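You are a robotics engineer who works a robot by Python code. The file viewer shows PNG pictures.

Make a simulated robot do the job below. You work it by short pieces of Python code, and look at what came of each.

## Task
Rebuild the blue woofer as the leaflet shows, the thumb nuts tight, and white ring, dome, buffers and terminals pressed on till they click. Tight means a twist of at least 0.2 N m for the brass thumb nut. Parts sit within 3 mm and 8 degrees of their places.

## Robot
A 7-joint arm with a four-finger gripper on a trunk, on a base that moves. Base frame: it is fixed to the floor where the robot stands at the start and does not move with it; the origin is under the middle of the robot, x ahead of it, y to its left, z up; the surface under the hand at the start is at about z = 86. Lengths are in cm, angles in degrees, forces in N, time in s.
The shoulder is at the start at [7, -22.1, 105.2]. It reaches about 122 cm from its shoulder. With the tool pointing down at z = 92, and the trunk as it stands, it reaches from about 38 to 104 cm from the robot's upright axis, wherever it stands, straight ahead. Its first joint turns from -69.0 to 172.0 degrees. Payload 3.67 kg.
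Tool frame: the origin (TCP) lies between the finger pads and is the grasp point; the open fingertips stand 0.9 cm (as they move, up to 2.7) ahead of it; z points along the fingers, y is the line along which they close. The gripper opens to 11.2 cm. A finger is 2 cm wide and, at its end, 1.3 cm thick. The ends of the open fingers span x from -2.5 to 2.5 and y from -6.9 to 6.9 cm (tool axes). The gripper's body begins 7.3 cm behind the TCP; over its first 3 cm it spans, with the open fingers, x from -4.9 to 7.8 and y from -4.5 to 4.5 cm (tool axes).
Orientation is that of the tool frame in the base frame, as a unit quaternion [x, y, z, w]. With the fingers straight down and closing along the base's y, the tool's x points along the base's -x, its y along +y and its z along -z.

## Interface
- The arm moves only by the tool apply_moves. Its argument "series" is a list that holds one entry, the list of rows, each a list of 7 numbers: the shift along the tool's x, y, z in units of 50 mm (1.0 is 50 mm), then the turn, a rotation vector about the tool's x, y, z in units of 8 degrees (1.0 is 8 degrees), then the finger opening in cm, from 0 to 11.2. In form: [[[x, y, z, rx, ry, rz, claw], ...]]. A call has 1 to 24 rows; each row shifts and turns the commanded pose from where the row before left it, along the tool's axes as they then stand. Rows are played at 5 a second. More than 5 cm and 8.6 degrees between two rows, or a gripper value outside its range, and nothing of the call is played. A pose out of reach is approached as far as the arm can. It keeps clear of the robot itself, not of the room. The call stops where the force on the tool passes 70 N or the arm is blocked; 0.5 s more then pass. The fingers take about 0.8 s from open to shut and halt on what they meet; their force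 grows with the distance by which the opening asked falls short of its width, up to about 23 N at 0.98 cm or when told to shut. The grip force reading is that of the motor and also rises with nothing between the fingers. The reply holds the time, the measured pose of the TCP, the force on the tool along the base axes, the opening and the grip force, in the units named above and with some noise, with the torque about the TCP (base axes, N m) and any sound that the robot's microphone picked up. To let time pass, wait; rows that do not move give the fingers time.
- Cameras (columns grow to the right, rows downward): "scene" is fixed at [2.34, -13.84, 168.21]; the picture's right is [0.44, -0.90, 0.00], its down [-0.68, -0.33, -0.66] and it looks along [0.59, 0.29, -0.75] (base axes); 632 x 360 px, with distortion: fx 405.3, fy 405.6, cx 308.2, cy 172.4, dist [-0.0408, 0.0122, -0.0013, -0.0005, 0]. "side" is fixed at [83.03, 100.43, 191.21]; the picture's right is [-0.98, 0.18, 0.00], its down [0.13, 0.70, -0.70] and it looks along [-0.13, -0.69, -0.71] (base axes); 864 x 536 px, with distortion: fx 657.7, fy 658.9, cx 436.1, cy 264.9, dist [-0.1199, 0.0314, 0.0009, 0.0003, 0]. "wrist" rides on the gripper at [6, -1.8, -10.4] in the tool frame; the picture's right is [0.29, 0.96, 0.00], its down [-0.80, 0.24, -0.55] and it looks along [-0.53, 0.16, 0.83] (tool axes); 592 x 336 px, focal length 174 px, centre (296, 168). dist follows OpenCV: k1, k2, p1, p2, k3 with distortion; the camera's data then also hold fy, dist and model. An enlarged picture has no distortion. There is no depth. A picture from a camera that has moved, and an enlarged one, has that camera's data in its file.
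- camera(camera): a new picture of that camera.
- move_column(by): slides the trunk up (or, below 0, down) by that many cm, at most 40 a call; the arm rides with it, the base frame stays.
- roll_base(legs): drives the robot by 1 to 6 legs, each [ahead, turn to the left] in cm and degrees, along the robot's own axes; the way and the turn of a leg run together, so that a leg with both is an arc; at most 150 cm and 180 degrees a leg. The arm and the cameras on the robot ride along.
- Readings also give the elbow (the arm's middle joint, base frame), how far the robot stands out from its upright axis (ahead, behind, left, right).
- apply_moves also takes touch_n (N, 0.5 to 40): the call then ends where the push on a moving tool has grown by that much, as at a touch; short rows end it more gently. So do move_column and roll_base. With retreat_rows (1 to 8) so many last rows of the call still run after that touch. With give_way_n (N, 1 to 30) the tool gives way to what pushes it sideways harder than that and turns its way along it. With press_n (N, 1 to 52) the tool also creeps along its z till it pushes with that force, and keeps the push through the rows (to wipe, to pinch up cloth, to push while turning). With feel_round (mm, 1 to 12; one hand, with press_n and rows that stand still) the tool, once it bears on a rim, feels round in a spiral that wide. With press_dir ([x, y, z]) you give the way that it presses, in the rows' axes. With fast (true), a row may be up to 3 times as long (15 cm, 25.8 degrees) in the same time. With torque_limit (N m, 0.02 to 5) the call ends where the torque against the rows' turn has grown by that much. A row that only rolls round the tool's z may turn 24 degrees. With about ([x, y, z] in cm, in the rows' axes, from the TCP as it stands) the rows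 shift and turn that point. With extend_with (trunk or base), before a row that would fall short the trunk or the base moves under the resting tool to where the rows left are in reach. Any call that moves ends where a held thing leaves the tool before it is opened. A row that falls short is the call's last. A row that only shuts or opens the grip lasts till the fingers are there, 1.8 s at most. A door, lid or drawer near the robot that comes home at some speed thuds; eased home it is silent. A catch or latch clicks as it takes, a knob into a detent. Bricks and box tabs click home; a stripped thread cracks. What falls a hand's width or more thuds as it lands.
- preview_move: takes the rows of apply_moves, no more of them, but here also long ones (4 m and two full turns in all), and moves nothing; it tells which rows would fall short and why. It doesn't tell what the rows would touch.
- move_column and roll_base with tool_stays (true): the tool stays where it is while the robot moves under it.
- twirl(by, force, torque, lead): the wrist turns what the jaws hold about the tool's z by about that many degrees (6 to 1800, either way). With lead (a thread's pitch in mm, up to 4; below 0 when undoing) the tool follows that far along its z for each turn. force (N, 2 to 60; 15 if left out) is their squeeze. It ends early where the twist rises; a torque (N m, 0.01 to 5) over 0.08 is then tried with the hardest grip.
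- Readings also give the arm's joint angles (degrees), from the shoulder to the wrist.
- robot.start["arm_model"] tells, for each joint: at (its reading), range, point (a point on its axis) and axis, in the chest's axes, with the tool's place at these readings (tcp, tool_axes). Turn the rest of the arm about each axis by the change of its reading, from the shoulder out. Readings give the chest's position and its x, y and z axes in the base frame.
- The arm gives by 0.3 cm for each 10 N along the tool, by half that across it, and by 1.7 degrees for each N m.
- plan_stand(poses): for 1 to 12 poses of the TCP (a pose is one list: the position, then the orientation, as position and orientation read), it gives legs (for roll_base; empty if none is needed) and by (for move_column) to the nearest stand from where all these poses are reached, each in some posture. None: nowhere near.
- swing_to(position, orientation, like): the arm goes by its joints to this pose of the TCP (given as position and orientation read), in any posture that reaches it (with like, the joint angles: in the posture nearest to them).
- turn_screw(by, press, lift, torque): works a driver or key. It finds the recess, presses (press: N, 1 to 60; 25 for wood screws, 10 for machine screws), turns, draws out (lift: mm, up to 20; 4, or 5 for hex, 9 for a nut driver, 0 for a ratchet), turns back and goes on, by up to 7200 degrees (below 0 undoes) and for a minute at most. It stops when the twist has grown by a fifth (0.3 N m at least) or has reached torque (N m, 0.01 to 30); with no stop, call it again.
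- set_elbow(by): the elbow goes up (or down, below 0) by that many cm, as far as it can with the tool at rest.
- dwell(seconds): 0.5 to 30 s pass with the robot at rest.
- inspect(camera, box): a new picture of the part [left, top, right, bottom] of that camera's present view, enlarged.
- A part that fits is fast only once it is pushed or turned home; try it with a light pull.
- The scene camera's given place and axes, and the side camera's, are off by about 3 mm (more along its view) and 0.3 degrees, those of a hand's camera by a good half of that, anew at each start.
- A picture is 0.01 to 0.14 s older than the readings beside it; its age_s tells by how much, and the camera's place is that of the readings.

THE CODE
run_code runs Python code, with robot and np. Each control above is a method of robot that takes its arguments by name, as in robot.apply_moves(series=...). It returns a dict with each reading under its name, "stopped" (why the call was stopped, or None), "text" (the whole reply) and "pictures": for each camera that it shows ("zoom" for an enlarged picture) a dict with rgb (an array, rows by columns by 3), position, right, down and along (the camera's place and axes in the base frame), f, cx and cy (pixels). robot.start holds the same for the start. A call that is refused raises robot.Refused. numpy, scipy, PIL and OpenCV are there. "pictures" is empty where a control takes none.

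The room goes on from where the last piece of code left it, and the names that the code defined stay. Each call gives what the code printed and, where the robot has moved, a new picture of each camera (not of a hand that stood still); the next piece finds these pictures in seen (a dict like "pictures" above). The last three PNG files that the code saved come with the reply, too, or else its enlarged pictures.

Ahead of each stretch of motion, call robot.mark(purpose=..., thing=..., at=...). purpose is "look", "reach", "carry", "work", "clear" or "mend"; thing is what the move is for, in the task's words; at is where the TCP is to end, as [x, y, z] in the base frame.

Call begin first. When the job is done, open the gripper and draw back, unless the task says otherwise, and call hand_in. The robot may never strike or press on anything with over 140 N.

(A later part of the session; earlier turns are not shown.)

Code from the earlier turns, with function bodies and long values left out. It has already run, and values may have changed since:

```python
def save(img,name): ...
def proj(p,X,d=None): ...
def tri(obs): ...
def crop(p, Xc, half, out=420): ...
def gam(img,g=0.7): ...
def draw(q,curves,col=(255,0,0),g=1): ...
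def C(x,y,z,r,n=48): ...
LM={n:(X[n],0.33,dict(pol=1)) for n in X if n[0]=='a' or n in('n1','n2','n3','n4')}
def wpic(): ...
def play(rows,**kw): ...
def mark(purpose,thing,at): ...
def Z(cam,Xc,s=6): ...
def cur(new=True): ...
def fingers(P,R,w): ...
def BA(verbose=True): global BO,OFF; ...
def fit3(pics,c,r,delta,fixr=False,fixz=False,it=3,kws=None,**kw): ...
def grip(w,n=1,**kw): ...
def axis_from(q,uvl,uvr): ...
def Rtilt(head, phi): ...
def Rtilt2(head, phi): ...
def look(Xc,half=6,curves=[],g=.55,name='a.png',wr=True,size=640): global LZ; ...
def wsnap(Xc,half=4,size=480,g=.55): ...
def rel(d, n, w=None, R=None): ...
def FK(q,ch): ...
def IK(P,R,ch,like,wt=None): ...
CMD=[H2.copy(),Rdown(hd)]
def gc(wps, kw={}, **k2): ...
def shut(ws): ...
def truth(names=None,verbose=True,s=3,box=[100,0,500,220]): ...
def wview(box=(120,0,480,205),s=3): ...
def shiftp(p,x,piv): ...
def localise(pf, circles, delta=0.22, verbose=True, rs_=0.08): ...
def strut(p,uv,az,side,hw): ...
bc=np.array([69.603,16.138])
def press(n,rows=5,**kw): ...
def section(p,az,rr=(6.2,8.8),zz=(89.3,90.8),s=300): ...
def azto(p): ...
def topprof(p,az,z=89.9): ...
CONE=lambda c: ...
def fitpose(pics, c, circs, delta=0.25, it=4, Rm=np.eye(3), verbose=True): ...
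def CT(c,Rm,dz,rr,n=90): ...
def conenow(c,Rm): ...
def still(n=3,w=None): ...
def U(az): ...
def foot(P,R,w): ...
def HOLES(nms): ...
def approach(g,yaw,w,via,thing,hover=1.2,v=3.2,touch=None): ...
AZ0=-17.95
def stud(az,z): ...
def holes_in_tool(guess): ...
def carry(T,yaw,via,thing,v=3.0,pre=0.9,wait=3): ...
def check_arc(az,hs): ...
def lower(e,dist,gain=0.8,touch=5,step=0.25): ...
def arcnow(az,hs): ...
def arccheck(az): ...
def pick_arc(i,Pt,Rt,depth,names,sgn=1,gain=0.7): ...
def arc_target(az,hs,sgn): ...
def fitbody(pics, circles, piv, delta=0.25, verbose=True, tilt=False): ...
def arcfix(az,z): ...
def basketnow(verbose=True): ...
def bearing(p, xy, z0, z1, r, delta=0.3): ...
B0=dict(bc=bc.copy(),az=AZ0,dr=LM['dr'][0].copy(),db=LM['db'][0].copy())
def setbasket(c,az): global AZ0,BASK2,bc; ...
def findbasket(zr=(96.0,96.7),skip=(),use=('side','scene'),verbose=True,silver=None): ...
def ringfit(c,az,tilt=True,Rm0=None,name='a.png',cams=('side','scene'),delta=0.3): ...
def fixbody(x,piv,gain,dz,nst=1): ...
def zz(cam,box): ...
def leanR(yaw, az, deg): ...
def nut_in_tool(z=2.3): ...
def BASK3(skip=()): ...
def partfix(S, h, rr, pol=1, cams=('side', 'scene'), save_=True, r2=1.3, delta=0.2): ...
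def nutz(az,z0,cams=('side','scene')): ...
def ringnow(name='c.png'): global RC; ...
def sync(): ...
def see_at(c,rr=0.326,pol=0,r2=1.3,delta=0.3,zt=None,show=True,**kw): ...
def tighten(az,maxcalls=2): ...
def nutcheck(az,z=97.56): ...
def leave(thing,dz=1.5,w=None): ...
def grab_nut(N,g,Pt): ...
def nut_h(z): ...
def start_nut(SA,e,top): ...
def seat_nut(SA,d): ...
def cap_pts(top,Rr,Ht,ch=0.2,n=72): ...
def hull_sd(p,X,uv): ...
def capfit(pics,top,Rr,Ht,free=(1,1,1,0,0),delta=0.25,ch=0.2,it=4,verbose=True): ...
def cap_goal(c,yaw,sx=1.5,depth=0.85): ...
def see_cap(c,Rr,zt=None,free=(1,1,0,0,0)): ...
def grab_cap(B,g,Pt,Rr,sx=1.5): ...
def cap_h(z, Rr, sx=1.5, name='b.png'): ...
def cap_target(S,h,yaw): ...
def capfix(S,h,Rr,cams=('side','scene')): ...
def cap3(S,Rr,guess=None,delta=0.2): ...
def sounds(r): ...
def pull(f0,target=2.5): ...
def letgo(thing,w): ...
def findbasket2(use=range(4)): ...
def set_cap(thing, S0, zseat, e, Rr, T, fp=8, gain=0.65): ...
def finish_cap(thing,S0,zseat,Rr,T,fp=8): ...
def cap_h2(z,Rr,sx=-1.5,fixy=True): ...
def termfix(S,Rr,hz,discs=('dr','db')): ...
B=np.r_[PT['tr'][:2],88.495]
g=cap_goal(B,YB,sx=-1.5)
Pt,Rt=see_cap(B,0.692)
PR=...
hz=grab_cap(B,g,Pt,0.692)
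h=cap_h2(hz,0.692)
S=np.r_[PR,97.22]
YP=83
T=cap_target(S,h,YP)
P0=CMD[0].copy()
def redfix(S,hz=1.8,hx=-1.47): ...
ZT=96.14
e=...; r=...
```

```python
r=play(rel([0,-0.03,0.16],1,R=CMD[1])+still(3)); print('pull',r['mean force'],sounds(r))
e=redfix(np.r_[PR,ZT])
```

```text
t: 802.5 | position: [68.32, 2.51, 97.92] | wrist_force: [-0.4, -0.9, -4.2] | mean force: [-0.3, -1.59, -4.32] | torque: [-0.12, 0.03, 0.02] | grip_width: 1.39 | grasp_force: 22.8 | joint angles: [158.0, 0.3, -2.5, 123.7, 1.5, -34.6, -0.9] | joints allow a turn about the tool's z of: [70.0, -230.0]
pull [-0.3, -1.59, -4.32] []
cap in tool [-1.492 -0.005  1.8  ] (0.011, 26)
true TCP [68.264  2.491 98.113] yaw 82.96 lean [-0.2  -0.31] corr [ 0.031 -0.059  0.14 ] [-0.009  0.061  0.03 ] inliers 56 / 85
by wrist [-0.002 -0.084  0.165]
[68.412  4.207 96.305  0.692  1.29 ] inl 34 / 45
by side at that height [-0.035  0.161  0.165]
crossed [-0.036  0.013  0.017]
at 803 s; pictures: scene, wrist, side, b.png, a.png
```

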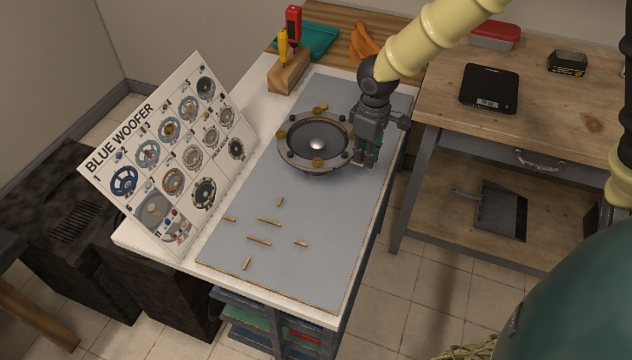

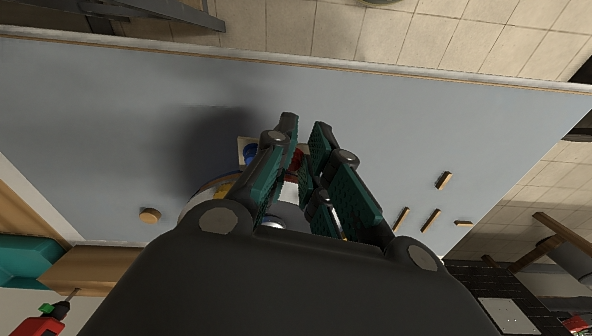

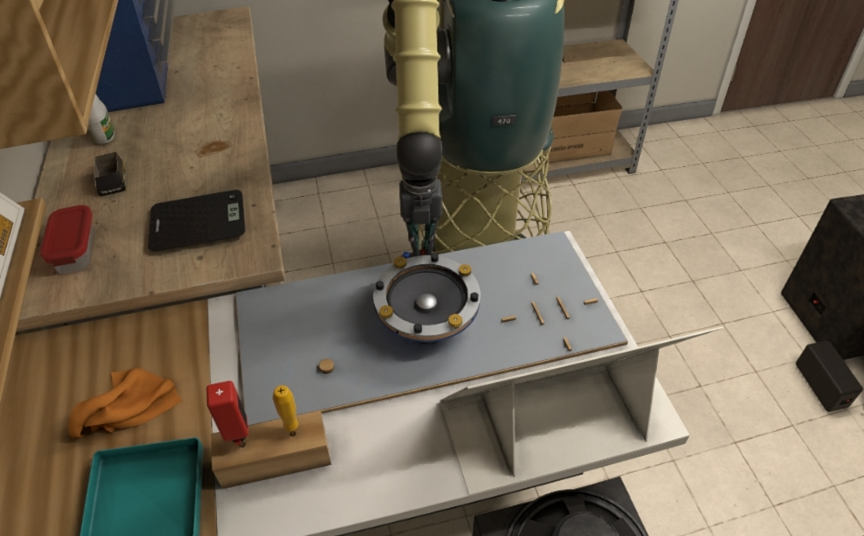

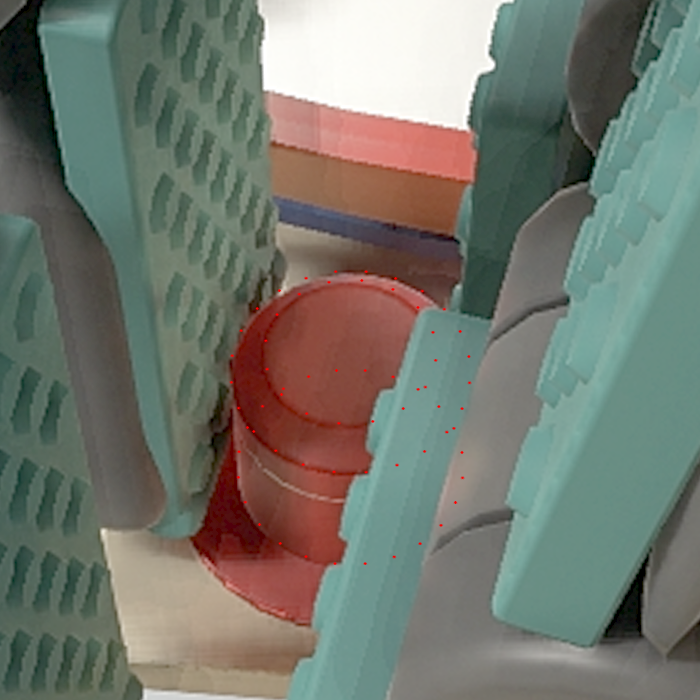

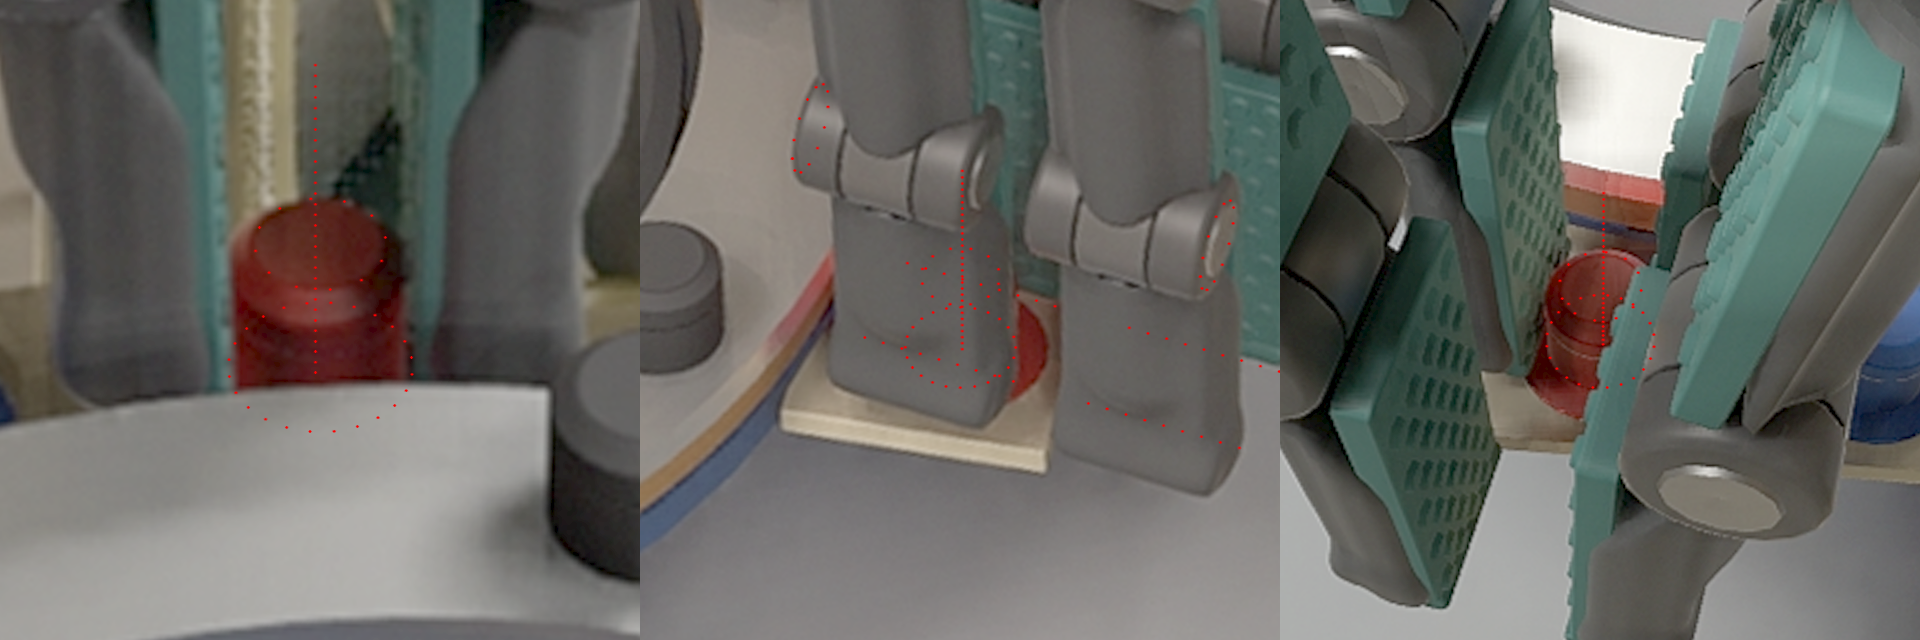

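```python
P0=letgo('red terminal',1.95)
E=np.array([86.0,-2.0,112.0]); mark('clear','blue woofer',E)
gc([(P0+[0,-0.3,5.5],None,2.4),(E,95,8.0)],v=3.0,blend=2.5)
findbasket2(); x=ringnow()
for k in range(4):
    S=stud(AZ0+45+90*k,97.56); o=fit3([Z('side',S),Z('scene',S)],S,0.326,0.12,n=40,pol=1,fixr=True,chan=[1,0.5,-1.5]); print('nut',k,o[0][:3]-S+[0,0,97.56],o[1:])
for k in range(4): cap3(stud(AZ0+90*k,97.61),0.795)
for n in('dr','db'): cap3(np.r_[LM[n][0][:2],96.14],0.692)
c=np.r_[bc+[0,-1],95]
save(gam(crop(Z('side',c,5),c,14.5,1100)['rgb'],.75)[150:950],'a.png'); save(gam(crop(Z('scene',c,4.5),c,14.5,1100)['rgb'],.7)[150:1000],'b.png')
```

```text
t: 803.7 | position: [68.36, 2.52, 98.1] | wrist_force: [0.6, -0.9, 0.5] | mean force: [-0.17, -0.51, -0.33] | torque: [-0.02, 0.01, 0.01] | grip_width: 1.87 | grasp_force: 0.0 | joint angles: [158.0, 0.2, -2.5, 123.7, 1.5, -34.5, -0.9] | joints allow a turn about the tool's z of: [70.0, -230.0]
t: 804.4 | position: [68.23, 2.73, 99.52] | wrist_force: [0.2, 0.0, 1.5] | torque: [-0.01, 0.02, 0.01] | grip_width: 1.87 | grasp_force: 0.1 | joint angles: [159.3, 0.2, -2.5, 123.4, 1.5, -36.1, -0.9] | joints allow a turn about the tool's z of: [60.0, -230.0]
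t: 807.0 | position: [85.94, -2.01, 112.1] | wrist_force: [0.4, 0.3, 0.1] | torque: [0.01, 0.02, -0.01] | grip_width: 7.96 | grasp_force: 0.1 | joint angles: [169.7, 4.2, -21.7, 117.4, 0.3, -51.5, -31.7] | joints allow a turn about the tool's z of: [80.0, -140.0]
basket [69.547 16.082] az -19.70 n 16 max 0.013
body shift [-0.     0.005  0.007] turn [0.009 0.056 0.   ] inliers 363 / 392
ring [69.497 16.017 96.279]
nut 0 [ 0.009 -0.004 97.545] (0.003, 81)
nut 1 [ 0.001  0.005 97.553] (0.004, 82)
nut 2 [-0.003 -0.002 97.557] (0.002, 82)
nut 3 [ 0.    -0.003 97.563] (0.003, 82)
[78.283 12.956 97.606  0.795  1.29 ] inl 140 / 140
offset [ 0.008 -0.002 -0.004]
[72.689 24.82  97.608  0.795  1.29 ] inl 140 / 140
offset [ 0.017  0.011 -0.002]
[60.826 19.216 97.618  0.795  1.29 ] inl 134 / 137
offset [0.006 0.009 0.008]
[66.425  7.348 97.618  0.795  1.29 ] inl 130 / 136
offset [ 0.002 -0.007  0.008]
[68.44   4.044 96.149  0.692  1.29 ] inl 85 / 106
offset [-0.001 -0.006  0.009]
[71.833  4.21  96.14   0.692  1.29 ] inl 98 / 116
offset [ 0.006 -0.004  0.   ]
at 807 s; pictures: scene, wrist, side, a.png, b.png
```

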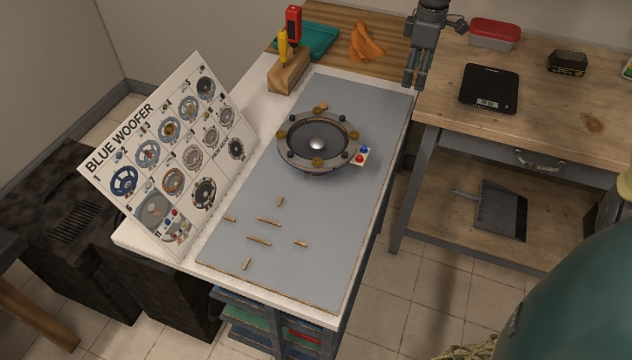

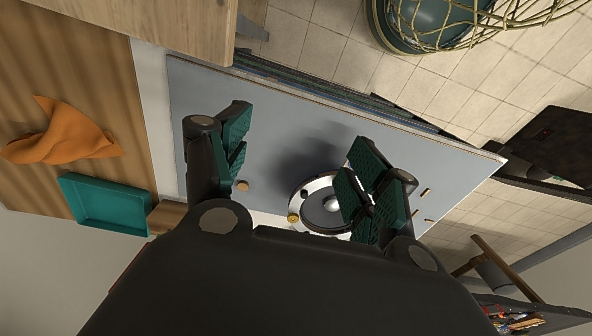

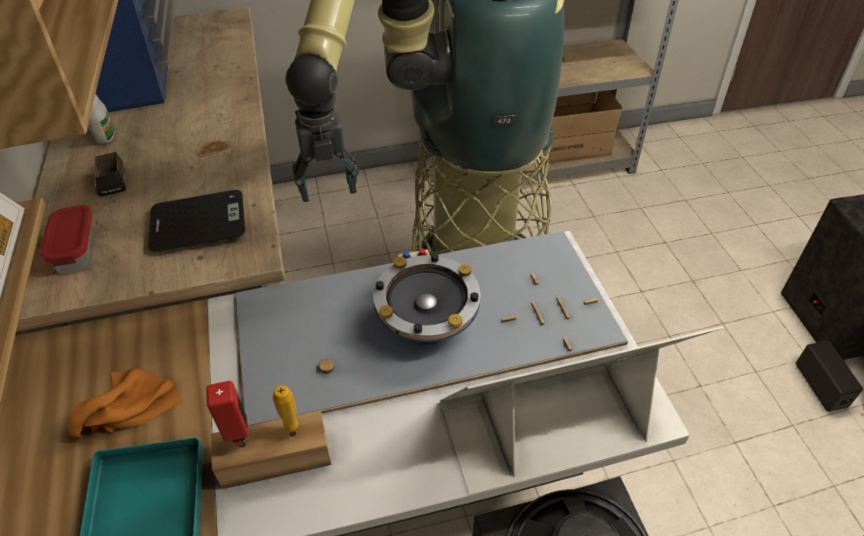

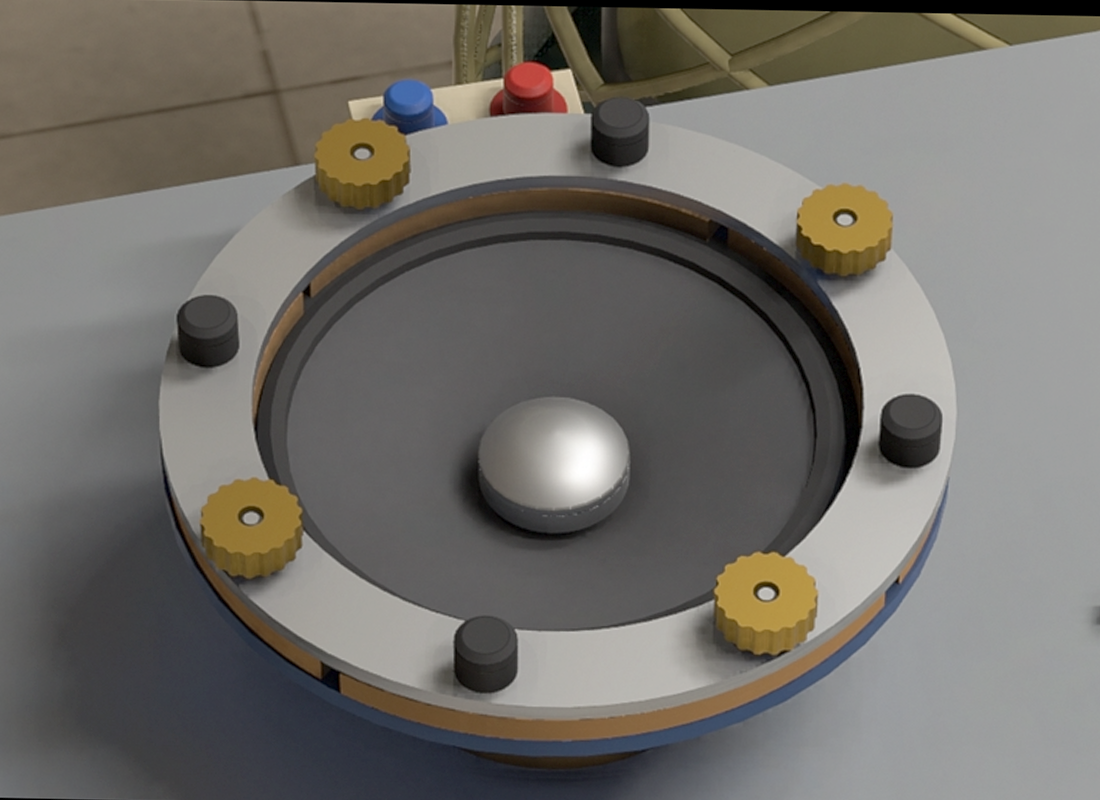

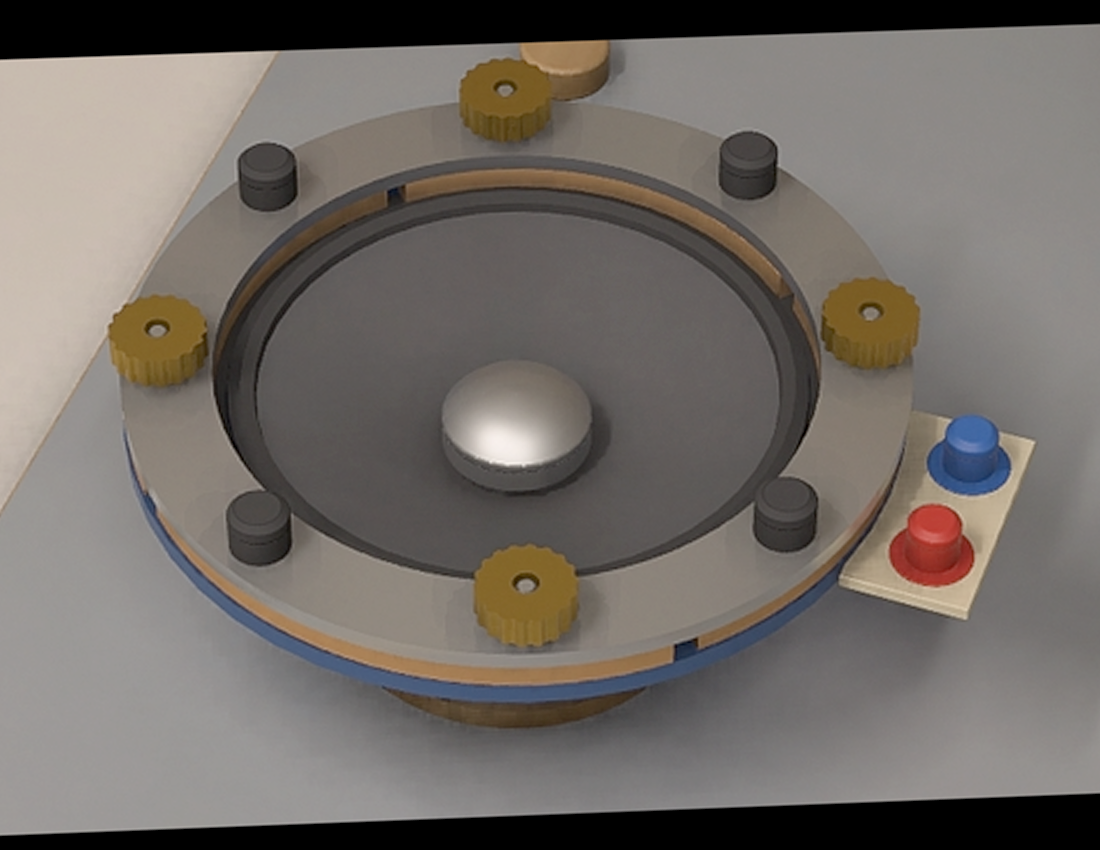

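```python
a0=robot.start['pictures']['side']['rgb']; a1=robot.camera(camera='side')['pictures']['side']['rgb']
b0=robot.start['pictures']['scene']['rgb']; b1=robot.camera(camera='scene')['pictures']['scene']['rgb']
save(np.hstack([a0,a1]),'a.png'); save(np.hstack([b0,b1]),'b.png')
print(B0['bc'],B0['az'],bc,AZ0)
```

```text
[69.603 16.138] -17.95 [69.547 16.082] -19.698152820627683
at 807 s; pictures: a.png, b.png
```

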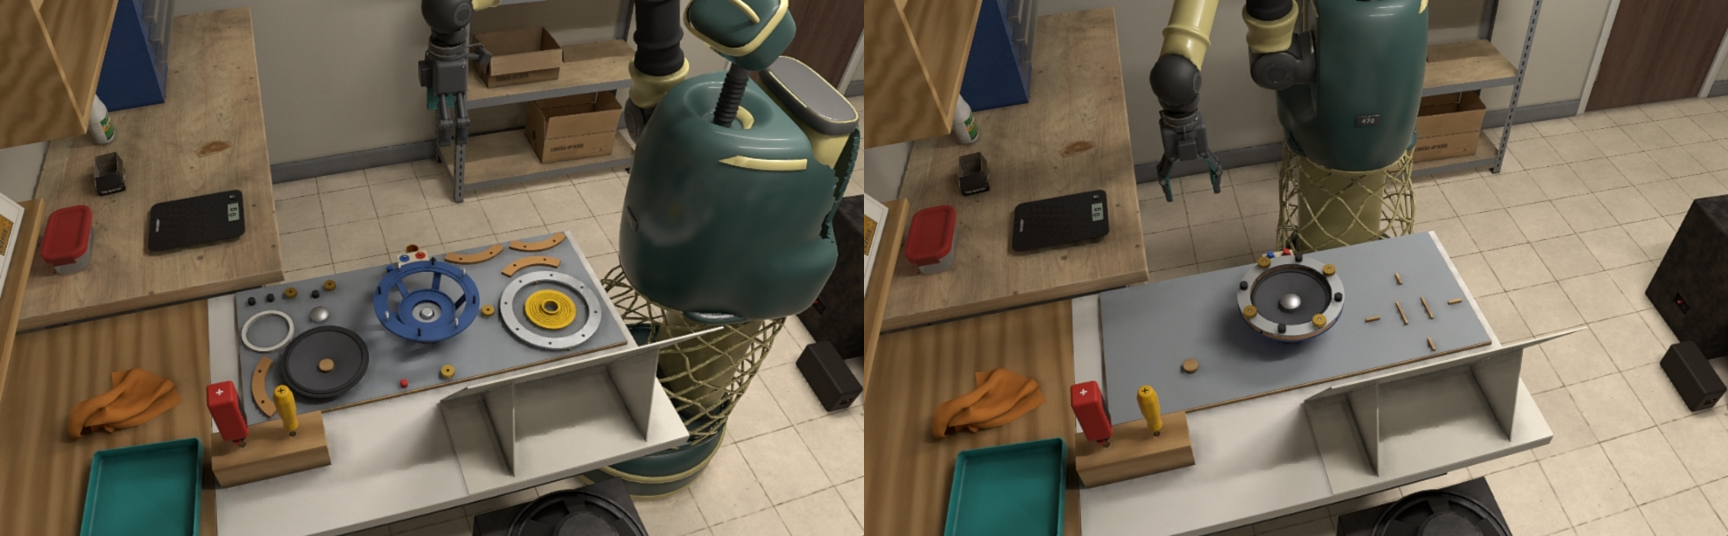

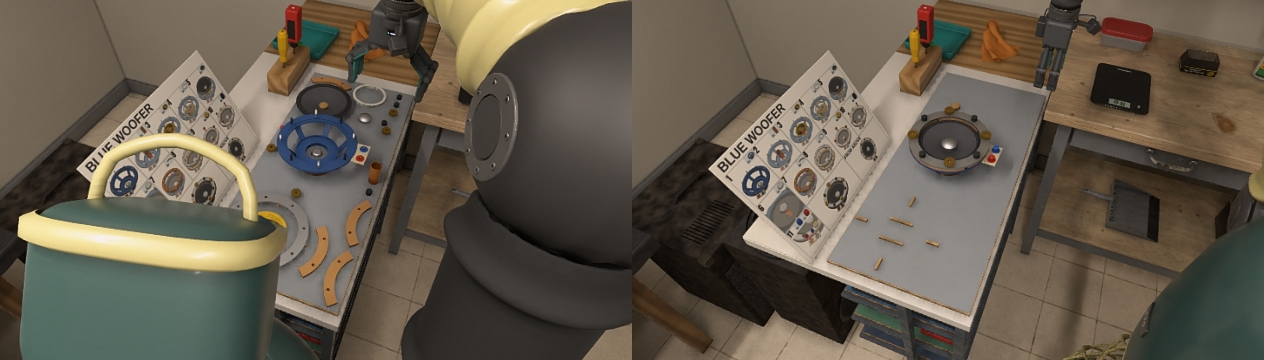

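Request:
hand_in()

```text
Handed in.
```

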